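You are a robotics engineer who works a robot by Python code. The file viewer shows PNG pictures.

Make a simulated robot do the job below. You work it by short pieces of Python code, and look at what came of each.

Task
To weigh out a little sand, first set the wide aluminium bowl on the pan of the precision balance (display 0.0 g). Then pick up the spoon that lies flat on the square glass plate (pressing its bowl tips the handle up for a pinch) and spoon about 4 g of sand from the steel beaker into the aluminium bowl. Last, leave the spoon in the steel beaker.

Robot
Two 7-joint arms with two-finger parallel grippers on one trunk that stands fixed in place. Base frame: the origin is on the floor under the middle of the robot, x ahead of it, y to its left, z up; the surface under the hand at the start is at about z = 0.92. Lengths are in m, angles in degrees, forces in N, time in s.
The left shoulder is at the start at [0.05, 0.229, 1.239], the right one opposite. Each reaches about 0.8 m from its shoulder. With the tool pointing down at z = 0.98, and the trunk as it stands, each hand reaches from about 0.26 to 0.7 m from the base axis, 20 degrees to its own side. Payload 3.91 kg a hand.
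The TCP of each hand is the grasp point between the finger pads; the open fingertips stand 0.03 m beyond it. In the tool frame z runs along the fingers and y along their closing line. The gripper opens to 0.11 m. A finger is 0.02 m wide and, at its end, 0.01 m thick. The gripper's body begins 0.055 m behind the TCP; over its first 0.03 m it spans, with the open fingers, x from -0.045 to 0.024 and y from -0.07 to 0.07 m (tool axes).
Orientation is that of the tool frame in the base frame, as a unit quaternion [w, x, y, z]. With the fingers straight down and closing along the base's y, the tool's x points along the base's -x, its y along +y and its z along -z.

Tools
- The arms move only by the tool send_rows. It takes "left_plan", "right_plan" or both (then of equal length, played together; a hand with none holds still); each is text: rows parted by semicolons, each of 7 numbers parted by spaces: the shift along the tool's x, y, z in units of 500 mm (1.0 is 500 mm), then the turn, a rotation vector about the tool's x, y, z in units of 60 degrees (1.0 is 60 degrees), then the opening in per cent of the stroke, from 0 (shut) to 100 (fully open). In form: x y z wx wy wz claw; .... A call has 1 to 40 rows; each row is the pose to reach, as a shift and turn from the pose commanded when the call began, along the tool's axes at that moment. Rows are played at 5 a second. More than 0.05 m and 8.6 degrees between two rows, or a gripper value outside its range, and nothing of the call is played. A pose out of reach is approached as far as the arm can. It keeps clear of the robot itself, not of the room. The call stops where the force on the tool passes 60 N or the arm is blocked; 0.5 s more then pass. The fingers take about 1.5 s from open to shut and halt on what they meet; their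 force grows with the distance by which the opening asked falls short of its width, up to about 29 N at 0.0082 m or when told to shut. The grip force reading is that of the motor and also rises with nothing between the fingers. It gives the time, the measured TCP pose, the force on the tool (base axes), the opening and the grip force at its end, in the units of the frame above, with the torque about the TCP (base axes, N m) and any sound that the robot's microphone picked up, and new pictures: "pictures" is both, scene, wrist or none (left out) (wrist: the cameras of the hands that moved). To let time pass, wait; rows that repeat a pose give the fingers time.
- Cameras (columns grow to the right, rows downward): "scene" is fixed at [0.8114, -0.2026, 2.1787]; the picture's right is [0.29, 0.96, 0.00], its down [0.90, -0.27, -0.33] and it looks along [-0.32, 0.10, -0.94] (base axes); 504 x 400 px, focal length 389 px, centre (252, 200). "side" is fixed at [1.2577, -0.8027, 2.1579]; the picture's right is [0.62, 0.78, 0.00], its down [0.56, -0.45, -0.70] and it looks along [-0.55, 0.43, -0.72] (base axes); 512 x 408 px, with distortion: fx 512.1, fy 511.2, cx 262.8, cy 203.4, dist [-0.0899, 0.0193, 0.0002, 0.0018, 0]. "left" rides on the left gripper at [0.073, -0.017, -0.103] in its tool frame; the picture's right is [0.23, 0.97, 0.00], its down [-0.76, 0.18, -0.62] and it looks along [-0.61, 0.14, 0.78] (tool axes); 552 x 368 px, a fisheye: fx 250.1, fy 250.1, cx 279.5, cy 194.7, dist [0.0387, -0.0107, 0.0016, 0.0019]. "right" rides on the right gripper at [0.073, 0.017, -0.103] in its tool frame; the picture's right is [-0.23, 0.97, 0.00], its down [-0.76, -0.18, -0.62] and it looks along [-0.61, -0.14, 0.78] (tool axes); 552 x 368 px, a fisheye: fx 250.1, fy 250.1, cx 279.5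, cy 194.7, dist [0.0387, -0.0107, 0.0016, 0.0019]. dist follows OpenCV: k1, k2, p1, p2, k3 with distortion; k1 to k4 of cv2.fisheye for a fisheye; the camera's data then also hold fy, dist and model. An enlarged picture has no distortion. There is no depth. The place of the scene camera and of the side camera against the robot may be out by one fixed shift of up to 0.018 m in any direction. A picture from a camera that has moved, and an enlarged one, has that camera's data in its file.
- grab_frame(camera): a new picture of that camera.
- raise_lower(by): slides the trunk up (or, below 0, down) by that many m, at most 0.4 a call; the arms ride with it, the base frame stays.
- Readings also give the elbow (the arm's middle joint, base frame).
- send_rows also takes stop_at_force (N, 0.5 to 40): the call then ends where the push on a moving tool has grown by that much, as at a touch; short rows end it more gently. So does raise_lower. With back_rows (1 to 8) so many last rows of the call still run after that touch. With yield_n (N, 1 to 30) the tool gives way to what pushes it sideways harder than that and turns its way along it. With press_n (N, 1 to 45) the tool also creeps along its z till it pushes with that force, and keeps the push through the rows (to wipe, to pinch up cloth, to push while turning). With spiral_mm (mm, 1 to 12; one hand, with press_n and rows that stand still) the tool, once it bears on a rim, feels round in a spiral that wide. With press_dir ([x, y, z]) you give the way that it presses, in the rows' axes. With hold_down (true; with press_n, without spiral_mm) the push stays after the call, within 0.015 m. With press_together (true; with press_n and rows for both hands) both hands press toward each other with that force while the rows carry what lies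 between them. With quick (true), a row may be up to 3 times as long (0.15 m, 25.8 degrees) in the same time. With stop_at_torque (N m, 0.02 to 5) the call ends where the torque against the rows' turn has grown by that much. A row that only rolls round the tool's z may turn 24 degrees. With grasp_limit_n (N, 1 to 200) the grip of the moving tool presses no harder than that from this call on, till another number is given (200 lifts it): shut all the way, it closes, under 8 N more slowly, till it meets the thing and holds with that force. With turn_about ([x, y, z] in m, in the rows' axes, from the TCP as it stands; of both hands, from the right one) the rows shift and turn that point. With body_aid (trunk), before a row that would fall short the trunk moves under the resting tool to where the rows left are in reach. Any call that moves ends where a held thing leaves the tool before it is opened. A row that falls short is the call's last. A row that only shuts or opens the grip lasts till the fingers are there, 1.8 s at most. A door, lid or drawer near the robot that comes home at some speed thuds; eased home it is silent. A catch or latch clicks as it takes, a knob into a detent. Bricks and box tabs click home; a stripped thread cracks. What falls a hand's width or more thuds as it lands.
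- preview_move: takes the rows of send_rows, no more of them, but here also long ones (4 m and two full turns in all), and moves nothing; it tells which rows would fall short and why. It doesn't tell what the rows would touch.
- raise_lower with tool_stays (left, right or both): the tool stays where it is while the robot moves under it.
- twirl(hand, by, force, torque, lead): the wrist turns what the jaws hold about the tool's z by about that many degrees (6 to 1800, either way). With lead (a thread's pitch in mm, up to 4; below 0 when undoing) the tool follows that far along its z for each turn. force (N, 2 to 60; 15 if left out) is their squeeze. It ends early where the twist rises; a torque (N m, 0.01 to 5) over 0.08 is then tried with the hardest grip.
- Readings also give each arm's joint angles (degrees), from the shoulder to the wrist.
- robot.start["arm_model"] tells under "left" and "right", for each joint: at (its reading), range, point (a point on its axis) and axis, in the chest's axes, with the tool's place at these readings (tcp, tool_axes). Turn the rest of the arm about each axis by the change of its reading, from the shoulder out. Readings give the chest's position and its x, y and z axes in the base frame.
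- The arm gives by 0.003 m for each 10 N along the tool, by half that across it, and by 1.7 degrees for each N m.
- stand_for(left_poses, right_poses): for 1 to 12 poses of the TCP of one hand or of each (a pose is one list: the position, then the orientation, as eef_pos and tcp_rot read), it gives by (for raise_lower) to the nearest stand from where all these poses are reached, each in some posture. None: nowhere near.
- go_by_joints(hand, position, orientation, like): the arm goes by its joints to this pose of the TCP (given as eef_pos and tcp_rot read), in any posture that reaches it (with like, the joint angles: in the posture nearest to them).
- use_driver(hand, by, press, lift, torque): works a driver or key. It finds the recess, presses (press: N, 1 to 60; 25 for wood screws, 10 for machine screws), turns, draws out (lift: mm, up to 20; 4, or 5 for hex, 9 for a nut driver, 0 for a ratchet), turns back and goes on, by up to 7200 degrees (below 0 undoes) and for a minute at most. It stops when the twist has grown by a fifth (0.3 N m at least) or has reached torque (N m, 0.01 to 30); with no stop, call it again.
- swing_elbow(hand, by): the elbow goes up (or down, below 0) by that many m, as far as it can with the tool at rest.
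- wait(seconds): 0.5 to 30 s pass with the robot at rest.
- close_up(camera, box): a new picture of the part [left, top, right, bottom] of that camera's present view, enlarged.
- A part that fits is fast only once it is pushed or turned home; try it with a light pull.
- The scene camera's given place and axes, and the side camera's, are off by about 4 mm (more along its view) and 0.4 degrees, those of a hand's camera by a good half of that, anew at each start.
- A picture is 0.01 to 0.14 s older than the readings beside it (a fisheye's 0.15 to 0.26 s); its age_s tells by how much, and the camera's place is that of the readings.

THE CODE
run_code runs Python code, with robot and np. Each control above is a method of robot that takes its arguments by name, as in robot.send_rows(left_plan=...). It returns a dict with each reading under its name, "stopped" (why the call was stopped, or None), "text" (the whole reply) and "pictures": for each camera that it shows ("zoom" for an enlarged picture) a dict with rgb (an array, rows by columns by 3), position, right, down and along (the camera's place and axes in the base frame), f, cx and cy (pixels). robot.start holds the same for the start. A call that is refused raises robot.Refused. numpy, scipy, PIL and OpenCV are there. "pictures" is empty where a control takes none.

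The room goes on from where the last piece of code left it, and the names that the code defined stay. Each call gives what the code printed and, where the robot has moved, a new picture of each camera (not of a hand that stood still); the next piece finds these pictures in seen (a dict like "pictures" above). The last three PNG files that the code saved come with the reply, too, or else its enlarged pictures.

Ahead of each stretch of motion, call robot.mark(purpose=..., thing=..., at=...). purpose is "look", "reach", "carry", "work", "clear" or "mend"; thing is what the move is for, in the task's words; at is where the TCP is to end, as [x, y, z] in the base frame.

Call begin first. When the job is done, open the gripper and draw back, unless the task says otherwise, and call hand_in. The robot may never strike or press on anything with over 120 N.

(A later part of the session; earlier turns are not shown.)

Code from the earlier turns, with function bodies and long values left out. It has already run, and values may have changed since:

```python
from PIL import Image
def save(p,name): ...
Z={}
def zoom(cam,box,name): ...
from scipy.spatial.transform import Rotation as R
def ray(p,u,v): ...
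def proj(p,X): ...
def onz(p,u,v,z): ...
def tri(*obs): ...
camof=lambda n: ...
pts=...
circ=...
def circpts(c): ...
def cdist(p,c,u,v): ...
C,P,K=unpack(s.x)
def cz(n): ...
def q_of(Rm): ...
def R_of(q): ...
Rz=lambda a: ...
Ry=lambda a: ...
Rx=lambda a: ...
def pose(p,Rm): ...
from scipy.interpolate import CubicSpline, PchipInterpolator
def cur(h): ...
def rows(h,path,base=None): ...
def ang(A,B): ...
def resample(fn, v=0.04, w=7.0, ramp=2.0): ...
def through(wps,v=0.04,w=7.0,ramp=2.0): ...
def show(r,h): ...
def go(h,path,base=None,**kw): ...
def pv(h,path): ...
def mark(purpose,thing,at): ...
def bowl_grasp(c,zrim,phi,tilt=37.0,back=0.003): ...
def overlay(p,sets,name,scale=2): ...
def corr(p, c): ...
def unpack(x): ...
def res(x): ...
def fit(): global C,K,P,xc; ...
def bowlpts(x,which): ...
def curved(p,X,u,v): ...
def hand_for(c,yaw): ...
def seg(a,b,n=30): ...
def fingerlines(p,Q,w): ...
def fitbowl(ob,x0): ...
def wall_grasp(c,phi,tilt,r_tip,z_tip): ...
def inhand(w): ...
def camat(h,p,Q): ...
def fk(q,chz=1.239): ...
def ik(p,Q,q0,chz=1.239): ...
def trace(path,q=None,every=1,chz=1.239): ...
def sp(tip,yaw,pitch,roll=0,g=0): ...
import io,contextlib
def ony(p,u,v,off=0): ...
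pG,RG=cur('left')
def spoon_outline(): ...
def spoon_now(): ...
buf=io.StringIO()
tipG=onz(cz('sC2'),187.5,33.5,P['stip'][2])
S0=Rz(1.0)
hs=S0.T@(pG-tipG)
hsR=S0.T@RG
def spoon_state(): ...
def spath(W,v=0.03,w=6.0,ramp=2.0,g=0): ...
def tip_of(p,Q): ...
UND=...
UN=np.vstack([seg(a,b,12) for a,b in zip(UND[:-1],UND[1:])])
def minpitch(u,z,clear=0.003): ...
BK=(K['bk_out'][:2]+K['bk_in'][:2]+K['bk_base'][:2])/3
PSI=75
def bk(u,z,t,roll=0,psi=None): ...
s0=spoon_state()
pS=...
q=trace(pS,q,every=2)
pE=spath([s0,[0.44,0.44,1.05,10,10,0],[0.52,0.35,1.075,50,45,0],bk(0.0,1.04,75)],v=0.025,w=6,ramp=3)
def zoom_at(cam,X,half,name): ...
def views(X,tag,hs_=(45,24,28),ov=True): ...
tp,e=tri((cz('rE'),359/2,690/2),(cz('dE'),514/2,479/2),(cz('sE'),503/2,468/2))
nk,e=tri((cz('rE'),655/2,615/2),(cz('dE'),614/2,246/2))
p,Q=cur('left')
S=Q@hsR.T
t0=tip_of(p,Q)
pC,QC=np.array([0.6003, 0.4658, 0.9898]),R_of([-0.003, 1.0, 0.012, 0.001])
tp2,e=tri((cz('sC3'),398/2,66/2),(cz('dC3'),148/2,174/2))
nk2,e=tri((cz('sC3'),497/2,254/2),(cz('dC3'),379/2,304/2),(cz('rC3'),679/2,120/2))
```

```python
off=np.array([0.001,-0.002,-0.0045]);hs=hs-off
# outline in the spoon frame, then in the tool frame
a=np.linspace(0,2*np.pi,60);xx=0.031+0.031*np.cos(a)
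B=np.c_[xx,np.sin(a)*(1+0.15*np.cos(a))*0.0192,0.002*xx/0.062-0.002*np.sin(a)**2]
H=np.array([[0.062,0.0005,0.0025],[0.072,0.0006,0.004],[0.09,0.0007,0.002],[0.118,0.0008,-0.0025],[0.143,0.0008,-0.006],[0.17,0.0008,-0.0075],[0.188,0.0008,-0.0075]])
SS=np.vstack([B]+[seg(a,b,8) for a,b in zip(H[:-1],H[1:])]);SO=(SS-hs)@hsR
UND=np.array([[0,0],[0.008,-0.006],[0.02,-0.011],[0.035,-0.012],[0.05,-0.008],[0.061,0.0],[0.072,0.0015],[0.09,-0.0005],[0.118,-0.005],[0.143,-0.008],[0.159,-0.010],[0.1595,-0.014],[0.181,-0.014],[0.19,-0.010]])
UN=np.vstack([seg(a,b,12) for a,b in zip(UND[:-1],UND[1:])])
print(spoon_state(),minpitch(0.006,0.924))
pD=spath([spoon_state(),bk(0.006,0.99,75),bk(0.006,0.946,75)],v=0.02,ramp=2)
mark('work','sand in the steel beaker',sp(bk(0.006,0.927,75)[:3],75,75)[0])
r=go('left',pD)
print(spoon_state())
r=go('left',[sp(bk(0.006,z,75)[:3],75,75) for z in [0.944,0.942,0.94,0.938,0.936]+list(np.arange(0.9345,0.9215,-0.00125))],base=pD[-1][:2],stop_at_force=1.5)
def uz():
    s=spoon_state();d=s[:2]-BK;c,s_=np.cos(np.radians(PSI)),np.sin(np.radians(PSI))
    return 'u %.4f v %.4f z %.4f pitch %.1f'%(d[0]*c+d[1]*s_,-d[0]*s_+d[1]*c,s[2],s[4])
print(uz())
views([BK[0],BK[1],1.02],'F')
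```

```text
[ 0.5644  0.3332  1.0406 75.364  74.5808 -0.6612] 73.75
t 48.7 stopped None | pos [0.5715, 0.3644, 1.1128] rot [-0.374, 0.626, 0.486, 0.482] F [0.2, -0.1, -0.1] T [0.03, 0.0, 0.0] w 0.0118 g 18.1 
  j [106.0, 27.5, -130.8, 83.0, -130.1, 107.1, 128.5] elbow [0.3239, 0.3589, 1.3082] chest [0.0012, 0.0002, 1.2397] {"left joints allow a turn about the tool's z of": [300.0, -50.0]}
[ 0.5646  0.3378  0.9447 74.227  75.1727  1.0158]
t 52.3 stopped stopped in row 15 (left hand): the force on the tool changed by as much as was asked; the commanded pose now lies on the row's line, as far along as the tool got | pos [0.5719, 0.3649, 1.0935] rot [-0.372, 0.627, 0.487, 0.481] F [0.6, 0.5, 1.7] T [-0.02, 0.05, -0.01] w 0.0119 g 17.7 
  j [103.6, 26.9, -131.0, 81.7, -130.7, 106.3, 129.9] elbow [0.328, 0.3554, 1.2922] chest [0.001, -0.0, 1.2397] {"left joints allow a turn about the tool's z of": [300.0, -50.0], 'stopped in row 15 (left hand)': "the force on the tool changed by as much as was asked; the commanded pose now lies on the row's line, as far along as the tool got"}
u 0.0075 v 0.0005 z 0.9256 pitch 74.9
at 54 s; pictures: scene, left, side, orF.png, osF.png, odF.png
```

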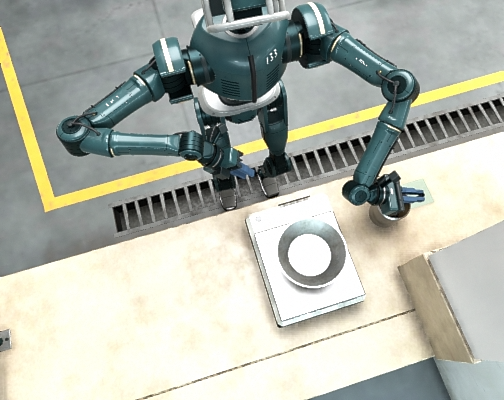

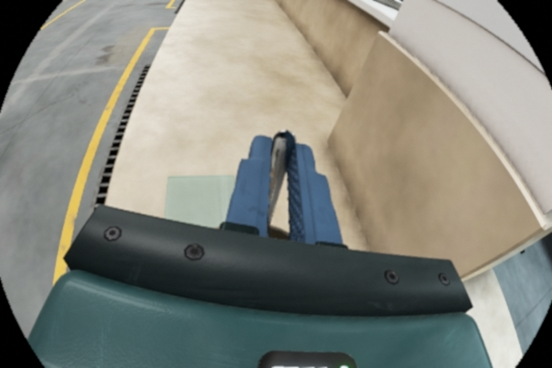

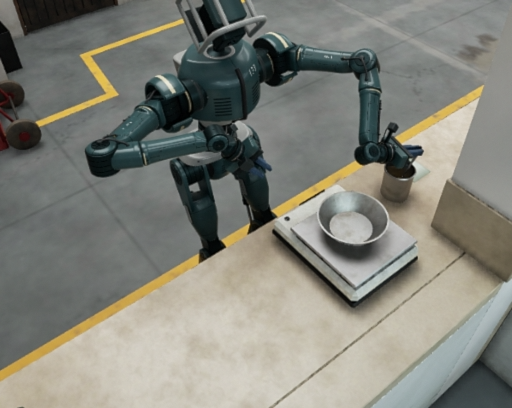

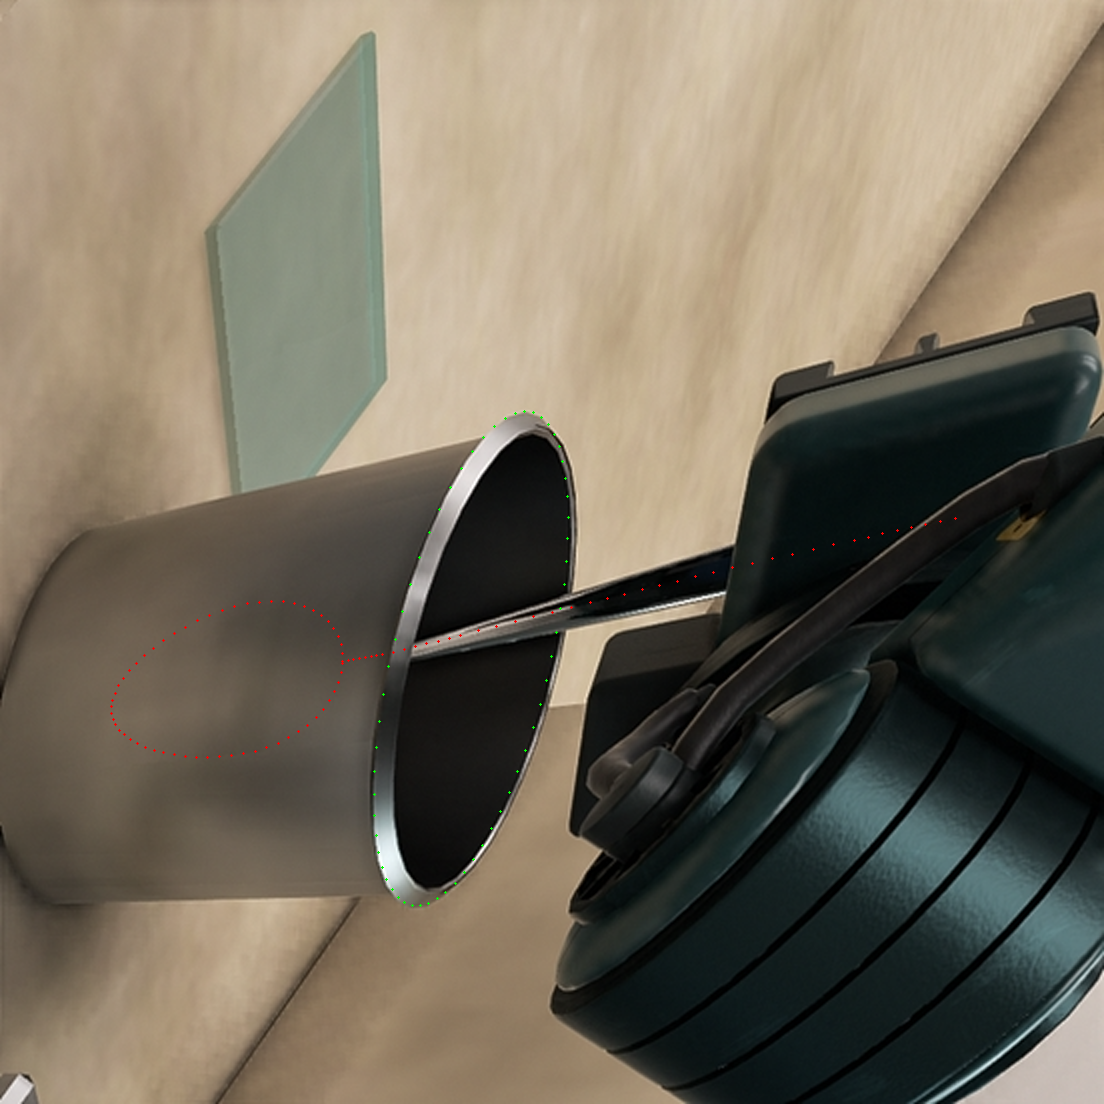

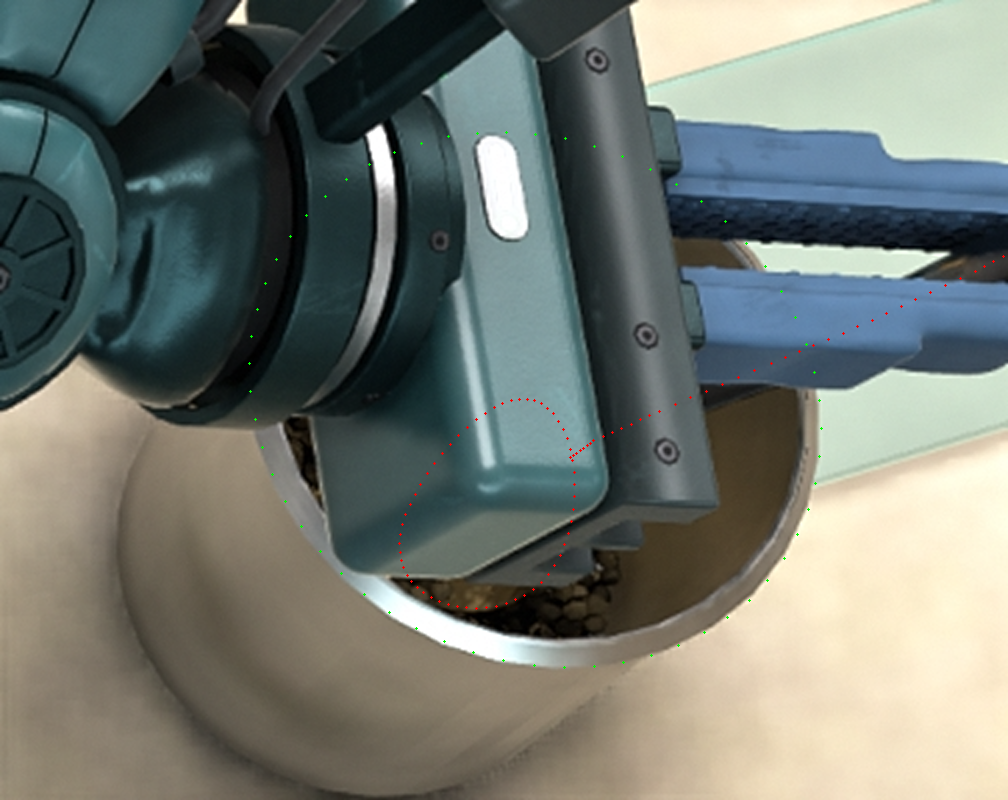

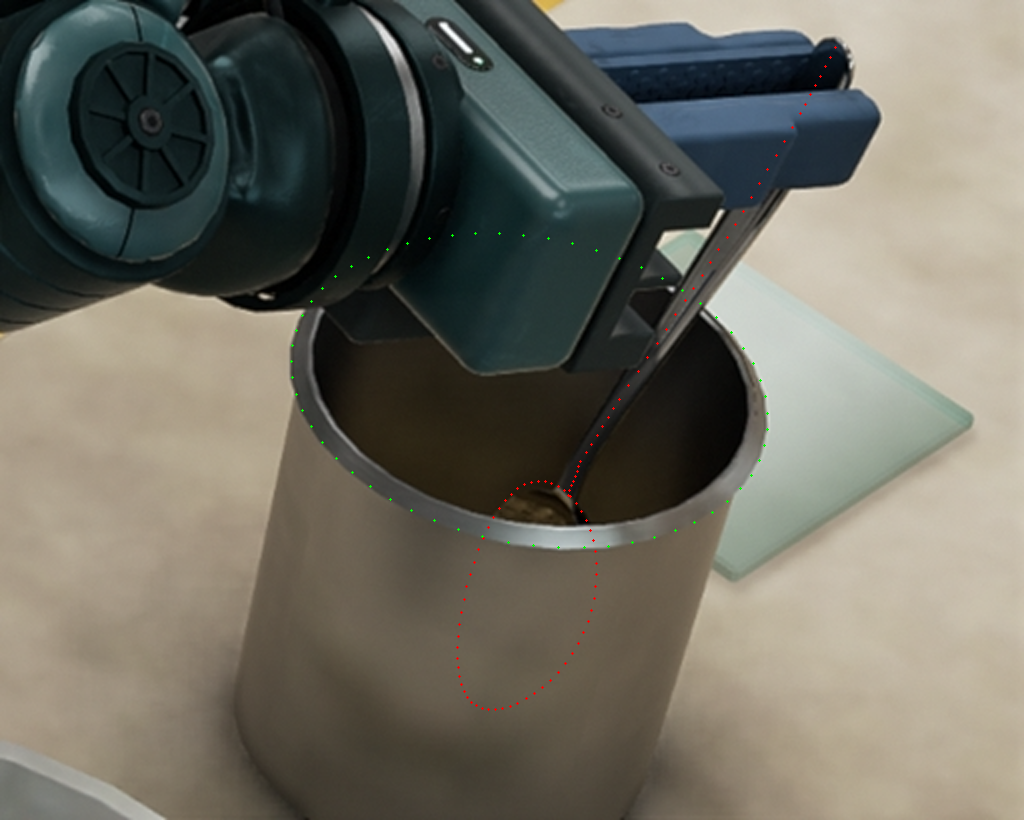

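```python
def W(u,z,extra=0.5): return bk(u,z,minpitch(u,z)+extra)
s=spoon_state()
pS=spath([s,W(0.003,0.9278,1.2),W(-0.015,0.9282),W(-0.036,0.9285),W(-0.0435,0.931)],v=0.005,w=2.0,ramp=2)
pS.append(pS[-1]);print(len(pS))
mark('work','sand in the steel beaker',pS[-1][0])
r=go('left',pS)
print(uz())
views([BK[0],BK[1],1.02],'F')
```

```text
14
t 56.9 stopped None | pos [0.5735, 0.3734, 1.079] rot [-0.275, 0.705, 0.547, 0.358] F [-0.1, 0.5, -0.3] T [0.07, -0.02, 0.0] w 0.0119 g 18.4 
  j [104.3, 35.0, -122.3, 81.7, -120.8, 96.1, 122.7] elbow [0.3075, 0.3918, 1.2964] chest [0.0011, 0.0001, 1.2397] {"left joints allow a turn about the tool's z of": [300.0, -50.0]}
u -0.0428 v 0.0004 z 0.9327 pitch 53.7
at 59 s; pictures: scene, left, side, orF.png, osF.png, odF.png
```

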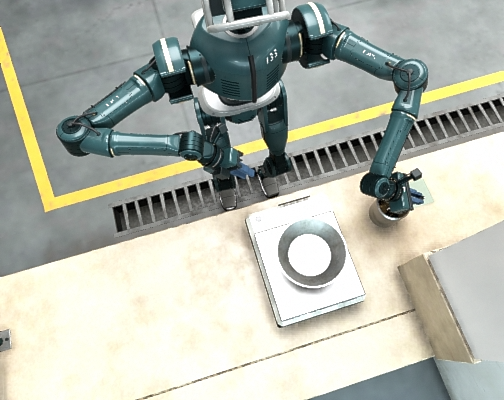

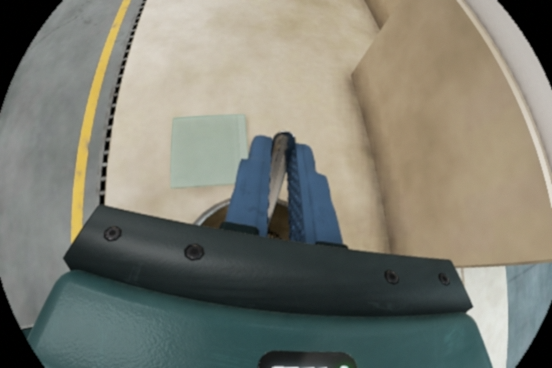

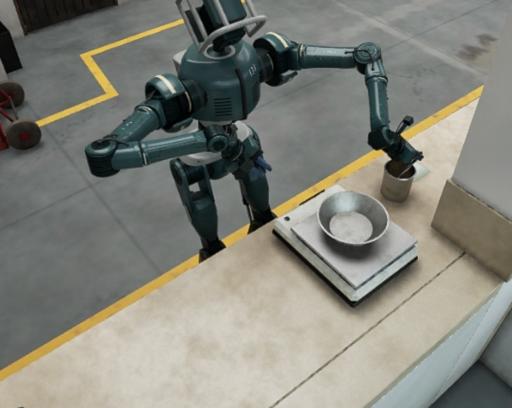

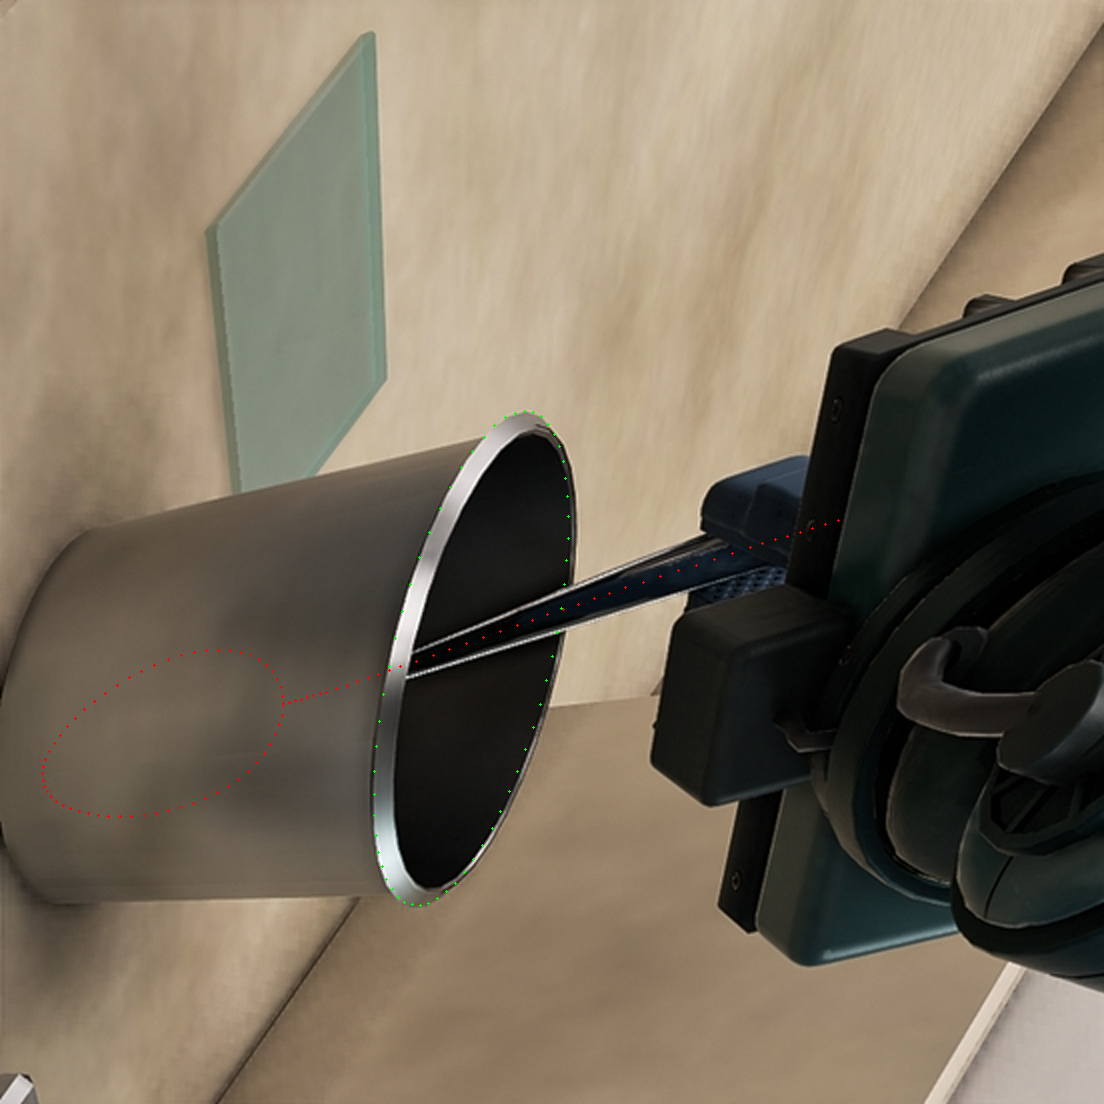

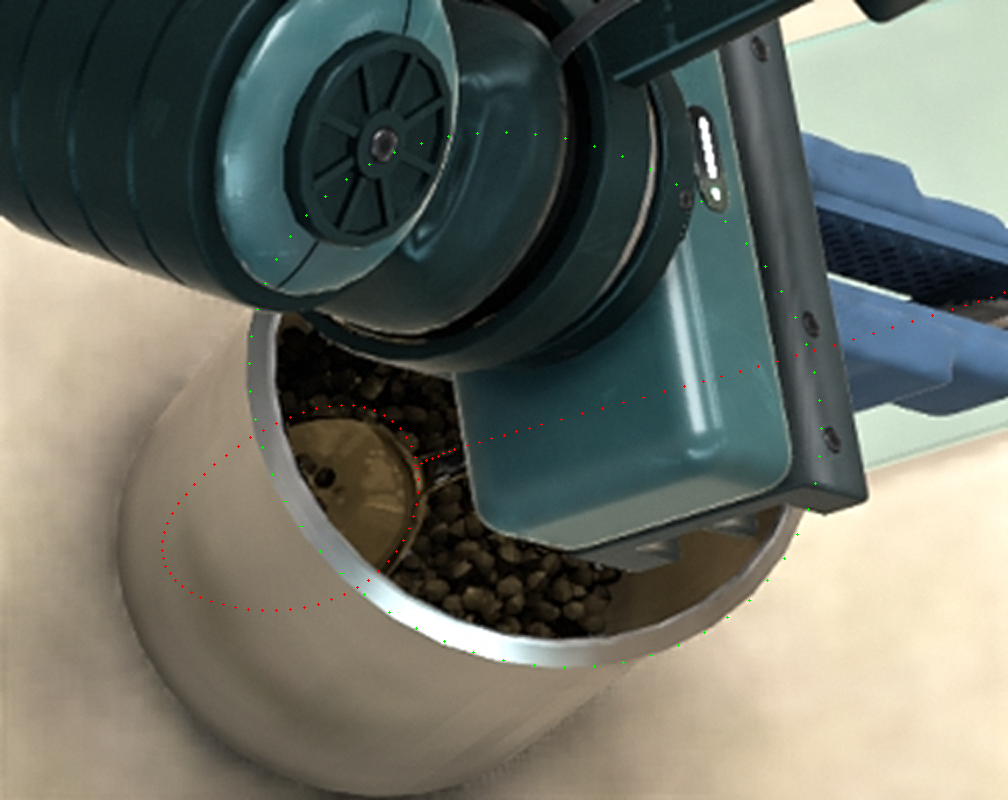

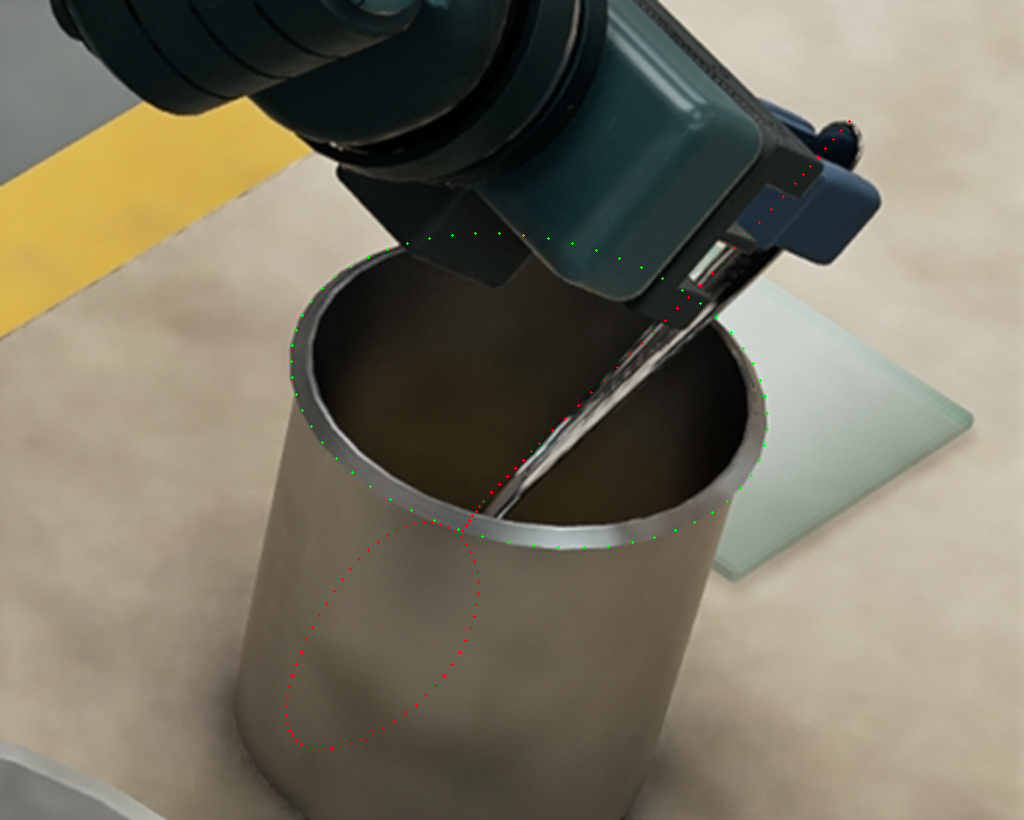

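```python
piv=np.array([0,0,0.024]) # pivot in the tool frame
SO0=SO.copy();hs0=hs.copy();hsR0=hsR.copy()
def slipped(dl):
    return (SO0-piv)@Ry(dl).T+piv
p,Q=cur('left')
for dl in (0,1,2,3,4):
    X=slipped(dl)@Q.T+p
    print(dl,'neck sF',(proj(cz('sF'),X[60])*2).round(0),'dF dist',round(curved(cz('dF'),X[60:][np.r_[True,np.linalg.norm(np.diff(X[60:],axis=0),axis=1)>1e-6]],497/2,510/2),1),'tip',X[30],(X[30][:2]-BK)@[np.cos(np.radians(PSI)),np.sin(np.radians(PSI))])
zoom('left',[220,100,350,220],'lF')
Image.fromarray(np.hstack([Z['lE']['rgb'],Z['lF']['rgb']]).astype(np.uint8)).save('o.png')
pz=zoom_at('scene',[BK[0],BK[1],0.98],14,'sF2');pz['rgb']=(255*(np.asarray(pz['rgb'])/255.)**0.6)
overlay(cz('sF2'),[slipped(0)@Q.T+p,slipped(2.5)@Q.T+p],'o2.png')
```

```text
0 neck sF [[415. 465.]] dF dist 8.3 tip [0.5529 0.2886 0.9328] -0.04273712826174174
1 neck sF [[421. 467.]] dF dist 6.2 tip [0.5535 0.2909 0.9309] -0.0404168595235953
2 neck sF [[426. 468.]] dF dist 4.2 tip [0.5541 0.2932 0.9291] -0.038064841908435676
3 neck sF [[431. 470.]] dF dist 2.1 tip [0.5547 0.2955 0.9274] -0.03568179186361305
4 neck sF [[437. 471.]] dF dist -0.0 tip [0.5553 0.2978 0.9257] -0.03326843528925615
lF {'position': array([0.5459, 0.3407, 1.1981]), 'right': array([ 0.9762, -0.1123,  0.185 ]), 'down': array([-0.0656, -0.9683, -0.2411]), 'along': array([ 0.2063,  0.2233, -0.9527]), 'f': 994.3, 'cx': 251.4, 'cy': 426.0, 'age_s': 0.2} (552, 552, 3)
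at 62 s; pictures: lF.png, o.png, o2.png
```

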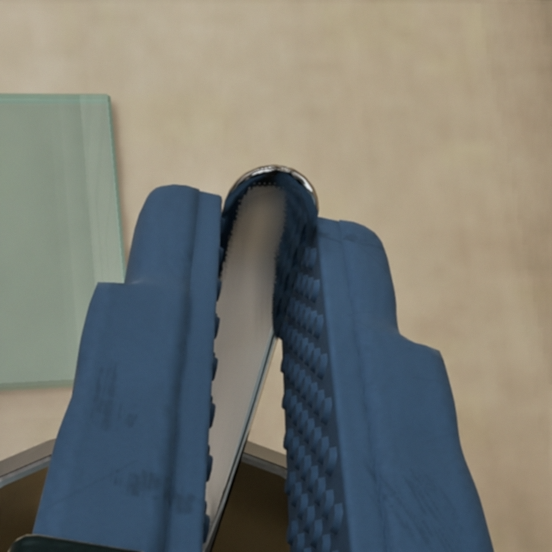

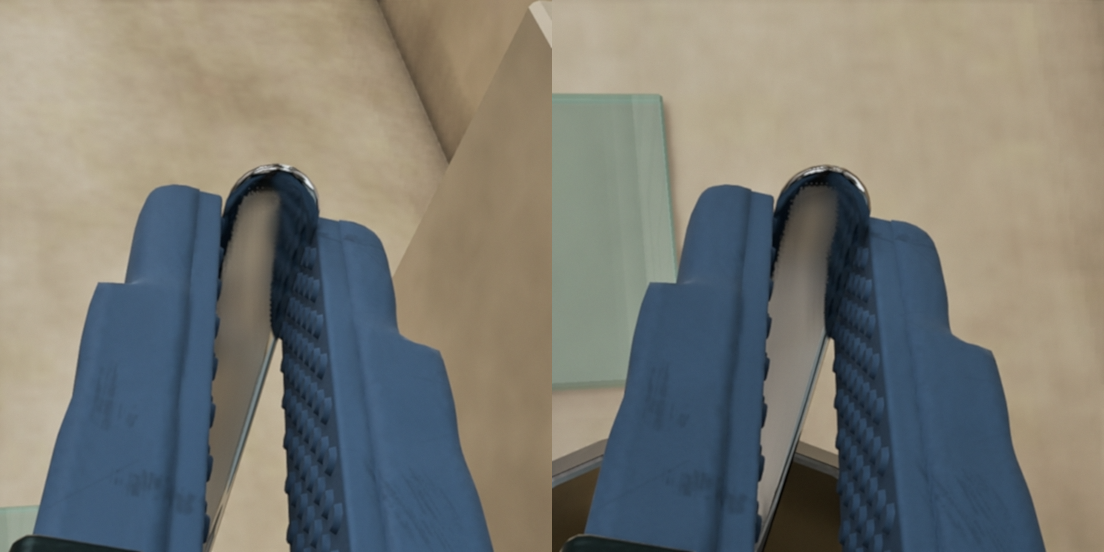

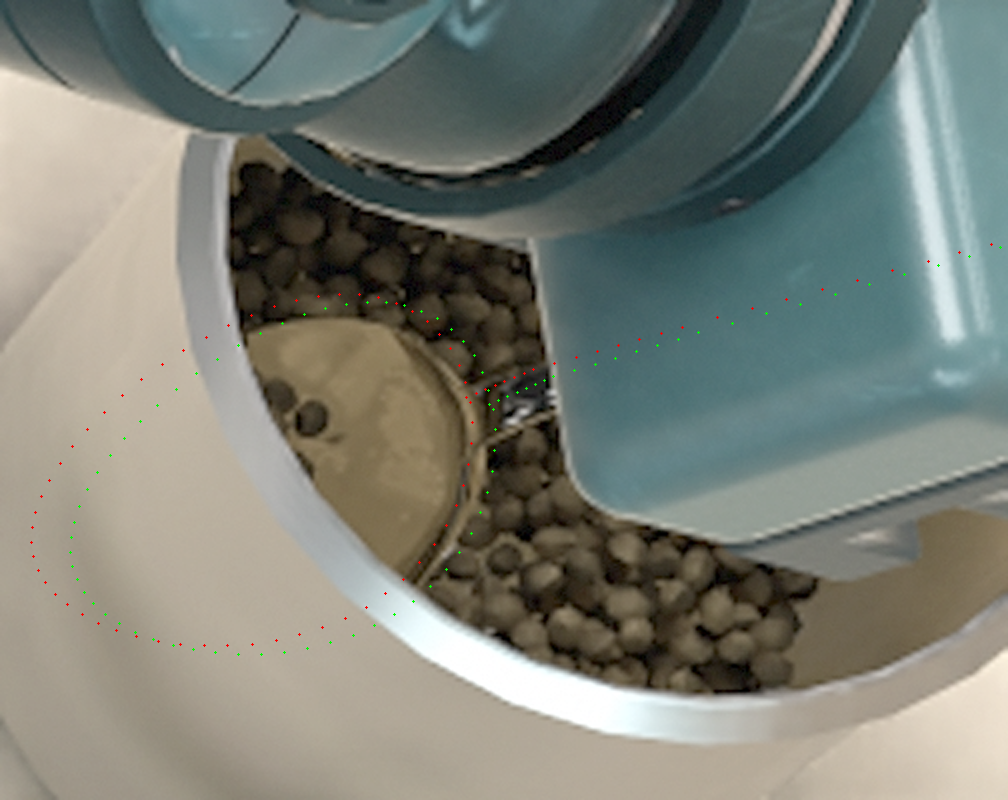

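```python
def set_slip(dl):
    global SO,hs,hsR,SLIP
    SLIP=dl;SO=slipped(dl)
    tip_t=(-hs0@hsR0-piv)@Ry(dl).T+piv
    hsR=(Ry(dl)@hsR0.T).T;hs=-hsR@tip_t
set_slip(2.0);print(uz())
s=spoon_state()
pL=spath([s,W(-0.041,0.937),W(-0.043,0.95),W(-0.0435,0.97),W(-0.043,0.99),W(-0.040,1.01),bk(-0.036,1.04,8),bk(-0.036,1.055,6)],v=0.007,w=2.6,ramp=2)
print(len(pL));pv('left',pL)
mark('work','sand in the steel beaker',pL[-1][0])
r=go('left',pL)
print(uz())
views(spoon_state()[:3]+[0.008,0.03,0],'G',hs_=(35,18,22))
```

```text
u -0.0381 v 0.0005 z 0.9291 pitch 55.7
22
every row is in reach
t 69.4 stopped None | pos [0.5973, 0.4564, 1.087] rot [-0.022, 0.791, 0.611, 0.025] F [0.7, 1.4, -1.0] T [0.08, -0.03, -0.03] w 0.0118 g 18.1 
  j [98.3, 40.8, -102.4, 39.9, -84.5, 89.4, 73.9] elbow [0.294, 0.4172, 1.2727] chest [0.0011, 0.0001, 1.2397] {"left joints allow a turn about the tool's z of": [240.0, -100.0]}
u -0.0370 v -0.0007 z 1.0535 pitch 5.8
at 70 s; pictures: scene, left, side, orG.png, osG.png, odG.png
```

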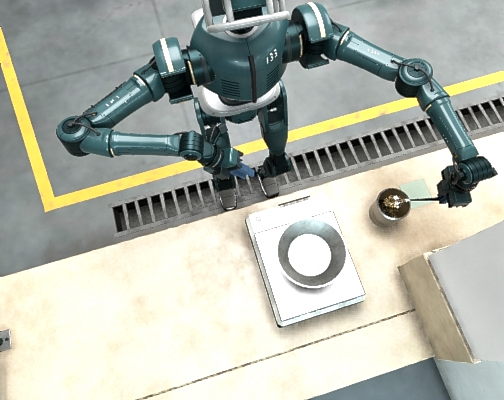

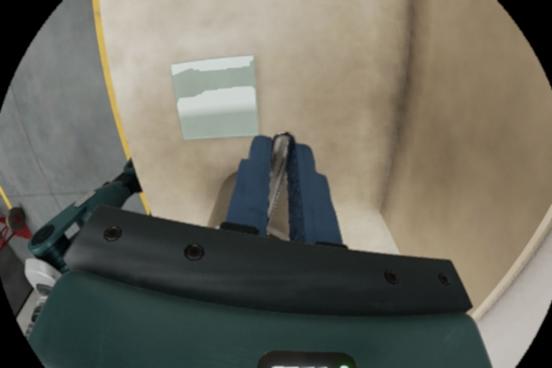

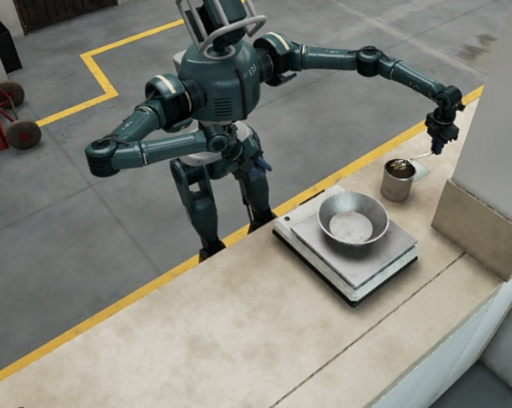

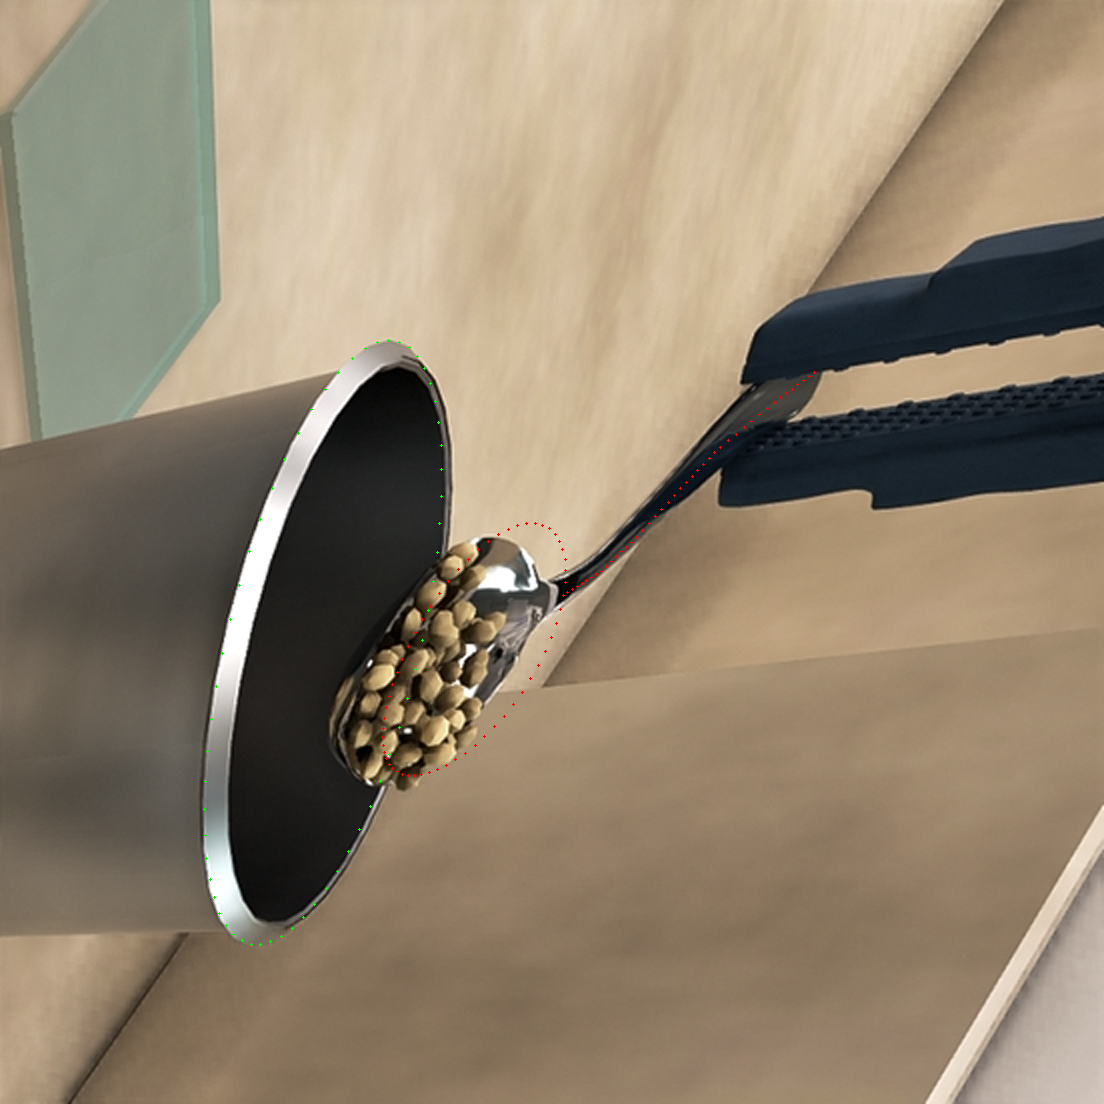

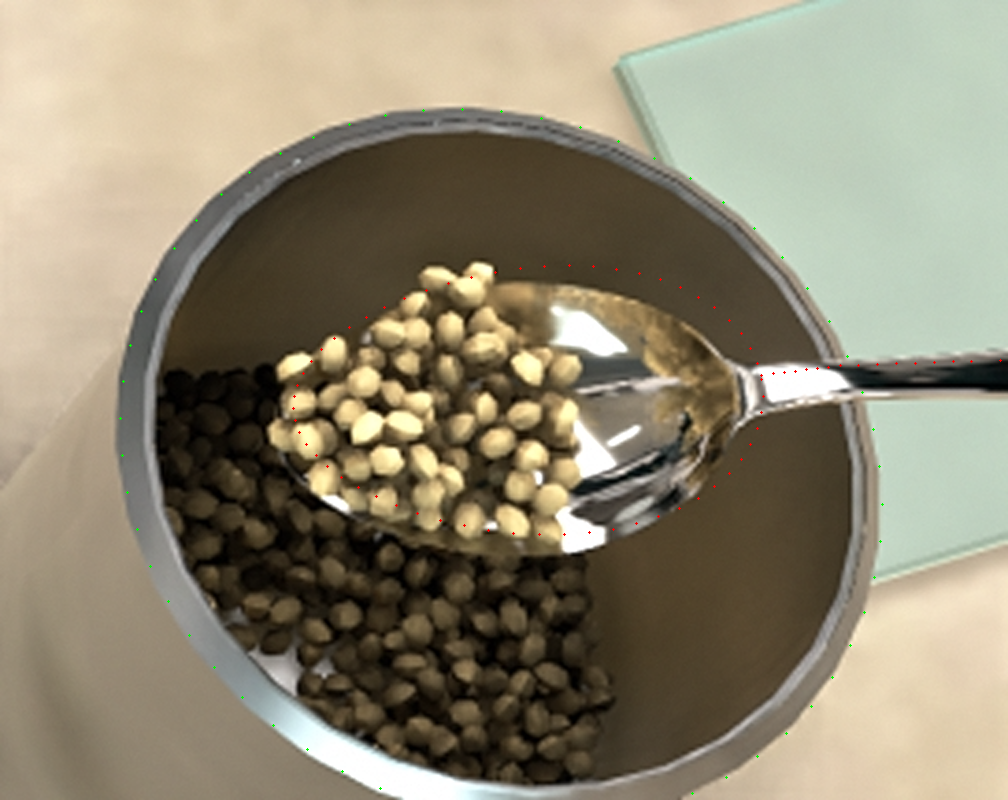

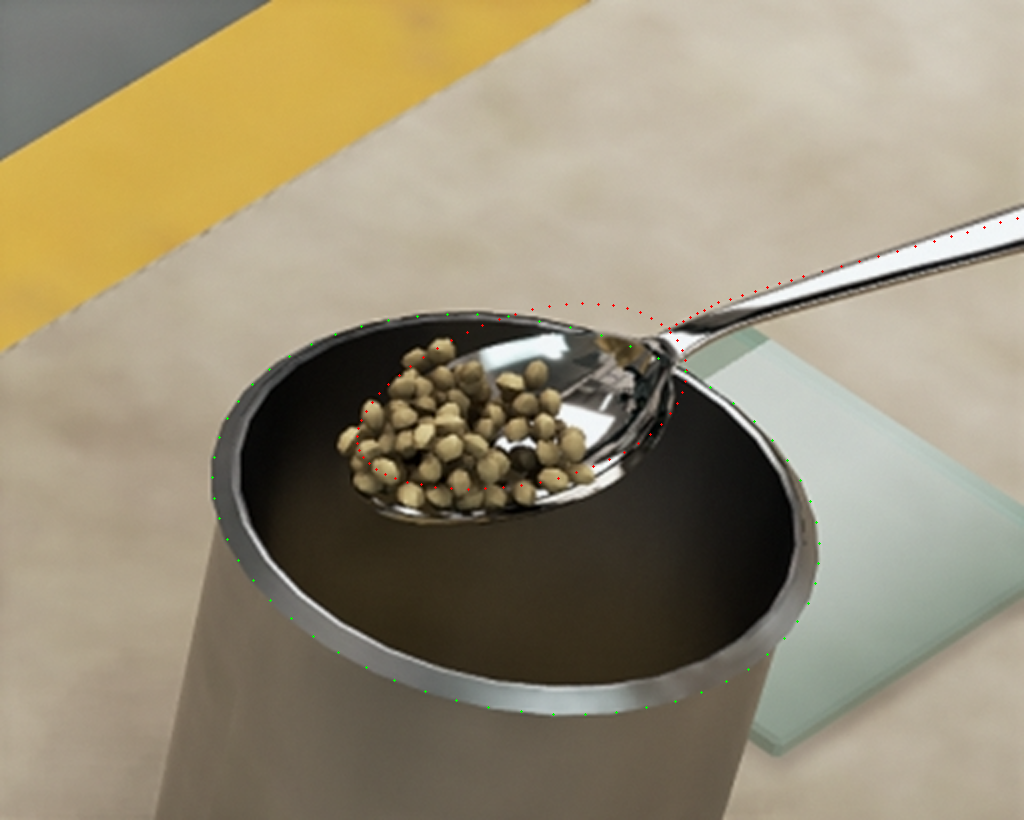

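```python
p,Q=cur('left')
nk,e=tri((cz('rG'),557/2,596/2),(cz('sG'),755/2,390/2),(cz('dG'),675/2,346/2));print(nk,e)
tp,e=tri((cz('rG'),346/2,768/2),(cz('sG'),289/2,445/2),(cz('dG'),357/2,488/2));print(tp,e)
for dl in (2,3,4,5,6): X=slipped(dl)@Q.T+p;print(dl,X[60],X[30])
set_slip(4.5);print(uz())
zoom_at('scene',[0.636,0.029,1.05],45,'sb2')
bb=np.array([0.637,0.029,1.02,0,0]);overlay(cz('sb2'),[bowlpts(bb,'o')[::6],bowlpts(bb,'f')[::6]],'o.png')
s=spoon_state()
WP=[s,[BK[0],BK[1]-0.032,1.062,86,1,0],[0.585,0.18,1.098,90,0,0],[0.612,0.06,1.095,88,1,0],[0.62,0.025,1.07,86,8,-1],[0.622,0.02,1.048,84,19,-3]]
pC=spath(WP,v=0.014,w=2.2,ramp=3);print(len(pC))
def pour(t):
    return [np.interp(t,[19,45,85],[0.622,0.624,0.626]),np.interp(t,[19,45,85],[0.02,0.028,0.04]),np.interp(t,[19,35,85],[1.048,1.041,1.04]),np.interp(t,[19,50,85],[84,70,60]),t,np.interp(t,[19,50,85],[-3,-12,-22])]
pP=spath([pour(t) for t in (19,35,50,85)],w=8)
q=trace(pC,every=4);q=trace(pP,q,every=2)
pv('left',pC[::2]+pP)
def rimclear(path):
    m=1
    for p,Q,g in path:
        X=(np.c_[UN[:,0],0*UN[:,0],UN[:,1]]-hs)@hsR@Q.T+p
        m=min(m,np.hypot(np.hypot(X[:,0]-bb[0],X[:,1]-bb[1])-0.098,X[:,2]-1.067).min())
    return m
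print(rimclear(pC),rimclear(pP))
```

```text
[0.5714 0.3536 1.0599] [0.0009 0.0006 0.0008]
[0.5582 0.2905 1.0505] [0.0026 0.0023 0.0015]
2 [0.5701 0.3535 1.0622] [0.5555 0.2939 1.0535]
3 [0.5701 0.3536 1.0604] [0.5555 0.2941 1.0505]
4 [0.5701 0.3536 1.0585] [0.5556 0.2943 1.0476]
5 [0.5701 0.3537 1.0566] [0.5556 0.2946 1.0446]
6 [0.5701 0.3539 1.0547] [0.5557 0.295  1.0417]
u -0.0364 v -0.0007 z 1.0461 pitch 8.3
36
0 [0.596 0.457 1.086] [  98.   41. -102.   40.  -84.   90.   74.] e0.0 elb [0.3  0.42 1.27] wr [0.594 0.446 1.276] d0.587
4 [0.583 0.466 1.08 ] [  97.   44. -101.   41.  -81.   91.   78.] e0.0 elb [0.29 0.43 1.27] wr [0.585 0.467 1.27 ] d0.586
8 [0.575 0.453 1.091] [  99.   46. -100.   45.  -79.   92.   87.] e0.0 elb [0.28 0.44 1.27] wr [0.576 0.466 1.281] d0.578
12 [0.578 0.399 1.107] [101.  45. -99.  53. -78.  93.  98.] e0.0 elb [0.28 0.43 1.28] wr [0.579 0.414 1.297] d0.563
16 [0.586 0.345 1.114] [101.  41. -99.  57. -78.  92. 106.] e0.0 elb [0.29 0.42 1.28] wr [0.587 0.359 1.304] d0.556
20 [0.599 0.291 1.114] [101.  35. -99.  55. -77.  92. 110.] e0.0 elb [0.31 0.39 1.29] wr [0.6   0.305 1.304] d0.559
24 [0.615 0.237 1.114] [100.  26. -98.  50. -77.  92. 112.] e0.0 elb [0.33 0.35 1.29] wr [0.617 0.249 1.304] d0.571
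28 [0.63  0.193 1.11 ] [ 100.   16. -101.   43.  -80.   92.  112.] e0.0 elb [0.35 0.3  1.29] wr [0.627 0.184 1.3  ] d0.582
32 [0.636 0.18  1.115] [ 101.   11. -104.   41.  -85.   93.  113.] e0.0 elb [0.35 0.27 1.29] wr [0.625 0.144 1.301] d0.585
35 [0.637 0.176 1.119] [ 102.   10. -106.   41.  -86.   93.  113.] e0.0 elb [0.35 0.26 1.3 ] wr [0.623 0.13  1.303] d0.585
0 [0.639 0.174 1.124] [ 102.    9. -107.   41.  -88.   93.  113.] e0.0 elb [0.35 0.26 1.3 ] wr [0.622 0.121 1.305] d0.585
2 [0.648 0.158 1.146] [ 105.    4. -111.   42.  -93.   93.  110.] e0.0 elb [0.35 0.23 1.31] wr [0.61  0.077 1.313] d0.585
4 [0.654 0.134 1.173] [ 108.    0. -115.   46. -100.   92.  110.] e0.0 elb [0.35 0.21 1.33] wr [0.585 0.029 1.316] d0.576
6 [0.65  0.106 1.194] [ 112.   -3. -120.   55. -108.   91.  112.] e0.0 elb [0.34 0.2  1.34] wr [ 0.551 -0.013  1.304] d0.560
8 [0.638 0.075 1.208] [ 115.   -6. -124.   63. -116.   91.  116.] e0.0 elb [0.33 0.18 1.36] wr [ 0.512 -0.048  1.279] d0.540
10 [0.624 0.049 1.212] [ 117.   -9. -129.   70. -122.   93.  120.] e0.0 elb [0.33 0.16 1.36] wr [ 0.479 -0.069  1.249] d0.522
11 [0.62  0.044 1.212] [ 117.  -10. -130.   71. -123.   93.  120.] e0.0 elb [0.33 0.16 1.37] wr [ 0.473 -0.072  1.242] d0.519
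every row is in reach
0.011882142464479838 0.01624464731507079
at 70 s; pictures: scene, side, o.png
```

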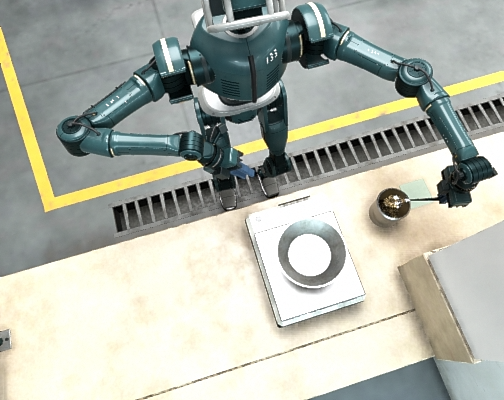

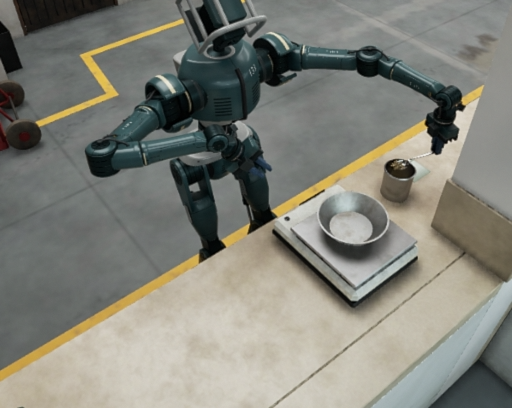

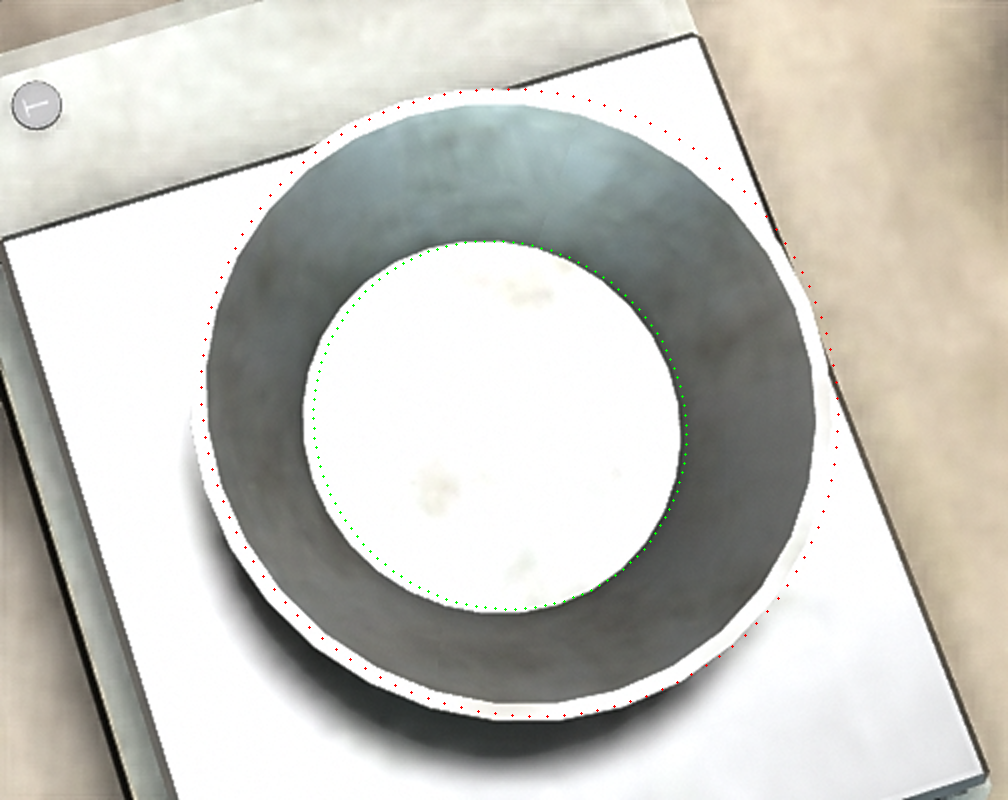

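```python
set_slip(4.0);bb[:2]=[0.637,0.026];s=spoon_state()
WP=[s,[BK[0],BK[1]-0.034,1.066,86,-1,0],[0.585,0.18,1.098,90,-1,0],[0.612,0.06,1.095,88,1,0],[0.62,0.022,1.07,86,8,-1],[0.622,0.016,1.048,84,19,-3]]
pC=spath(WP,v=0.014,w=2.2,ramp=3);print(len(pC),rimclear(pC))
t=robot.preview_move(left_plan=rows('left',pC))['text'];print(t)
def display(name='disp'):
    p=robot.close_up(camera='right',box=[262,62,334,132])['pictures']['zoom']
    im=Image.fromarray(np.asarray(p['rgb']).astype(np.uint8)).rotate(125,resample=Image.BICUBIC).crop((0,150,552,400));im.save(name+'.png')
if 'every row' in t:
    mark('carry','sand on the spoon',pC[-1][0])
    r=go('left',pC);print(spoon_state())
    X=spoon_state()[:3]+[0.005,0.02,0]
    zoom_at('scene',X,28,'sH');overlay(cz('sH'),[spoon_now()],'o1.png')
    zoom_at('side',X,30,'dH');overlay(cz('dH'),[],'o2.png')
    display()
```

```text
37 0.011938931848086186
every row is in reach
t 77.3 stopped None | pos [0.6363, 0.172, 1.1186] rot [-0.068, 0.737, 0.663, 0.111] F [-0.3, -0.5, -0.9] T [0.07, -0.01, -0.01] w 0.0119 g 18.3 
  j [101.7, 9.2, -106.1, 41.1, -86.4, 93.3, 113.8] elbow [0.352, 0.258, 1.2977] chest [0.0011, -0.0, 1.2397] {"left joints allow a turn about the tool's z of": [280.0, -60.0]}
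[ 0.6219  0.0157  1.0483 84.1172 18.7177 -3.0591]
at 78 s; pictures: scene, left, side, o1.png, o2.png, disp.png
```

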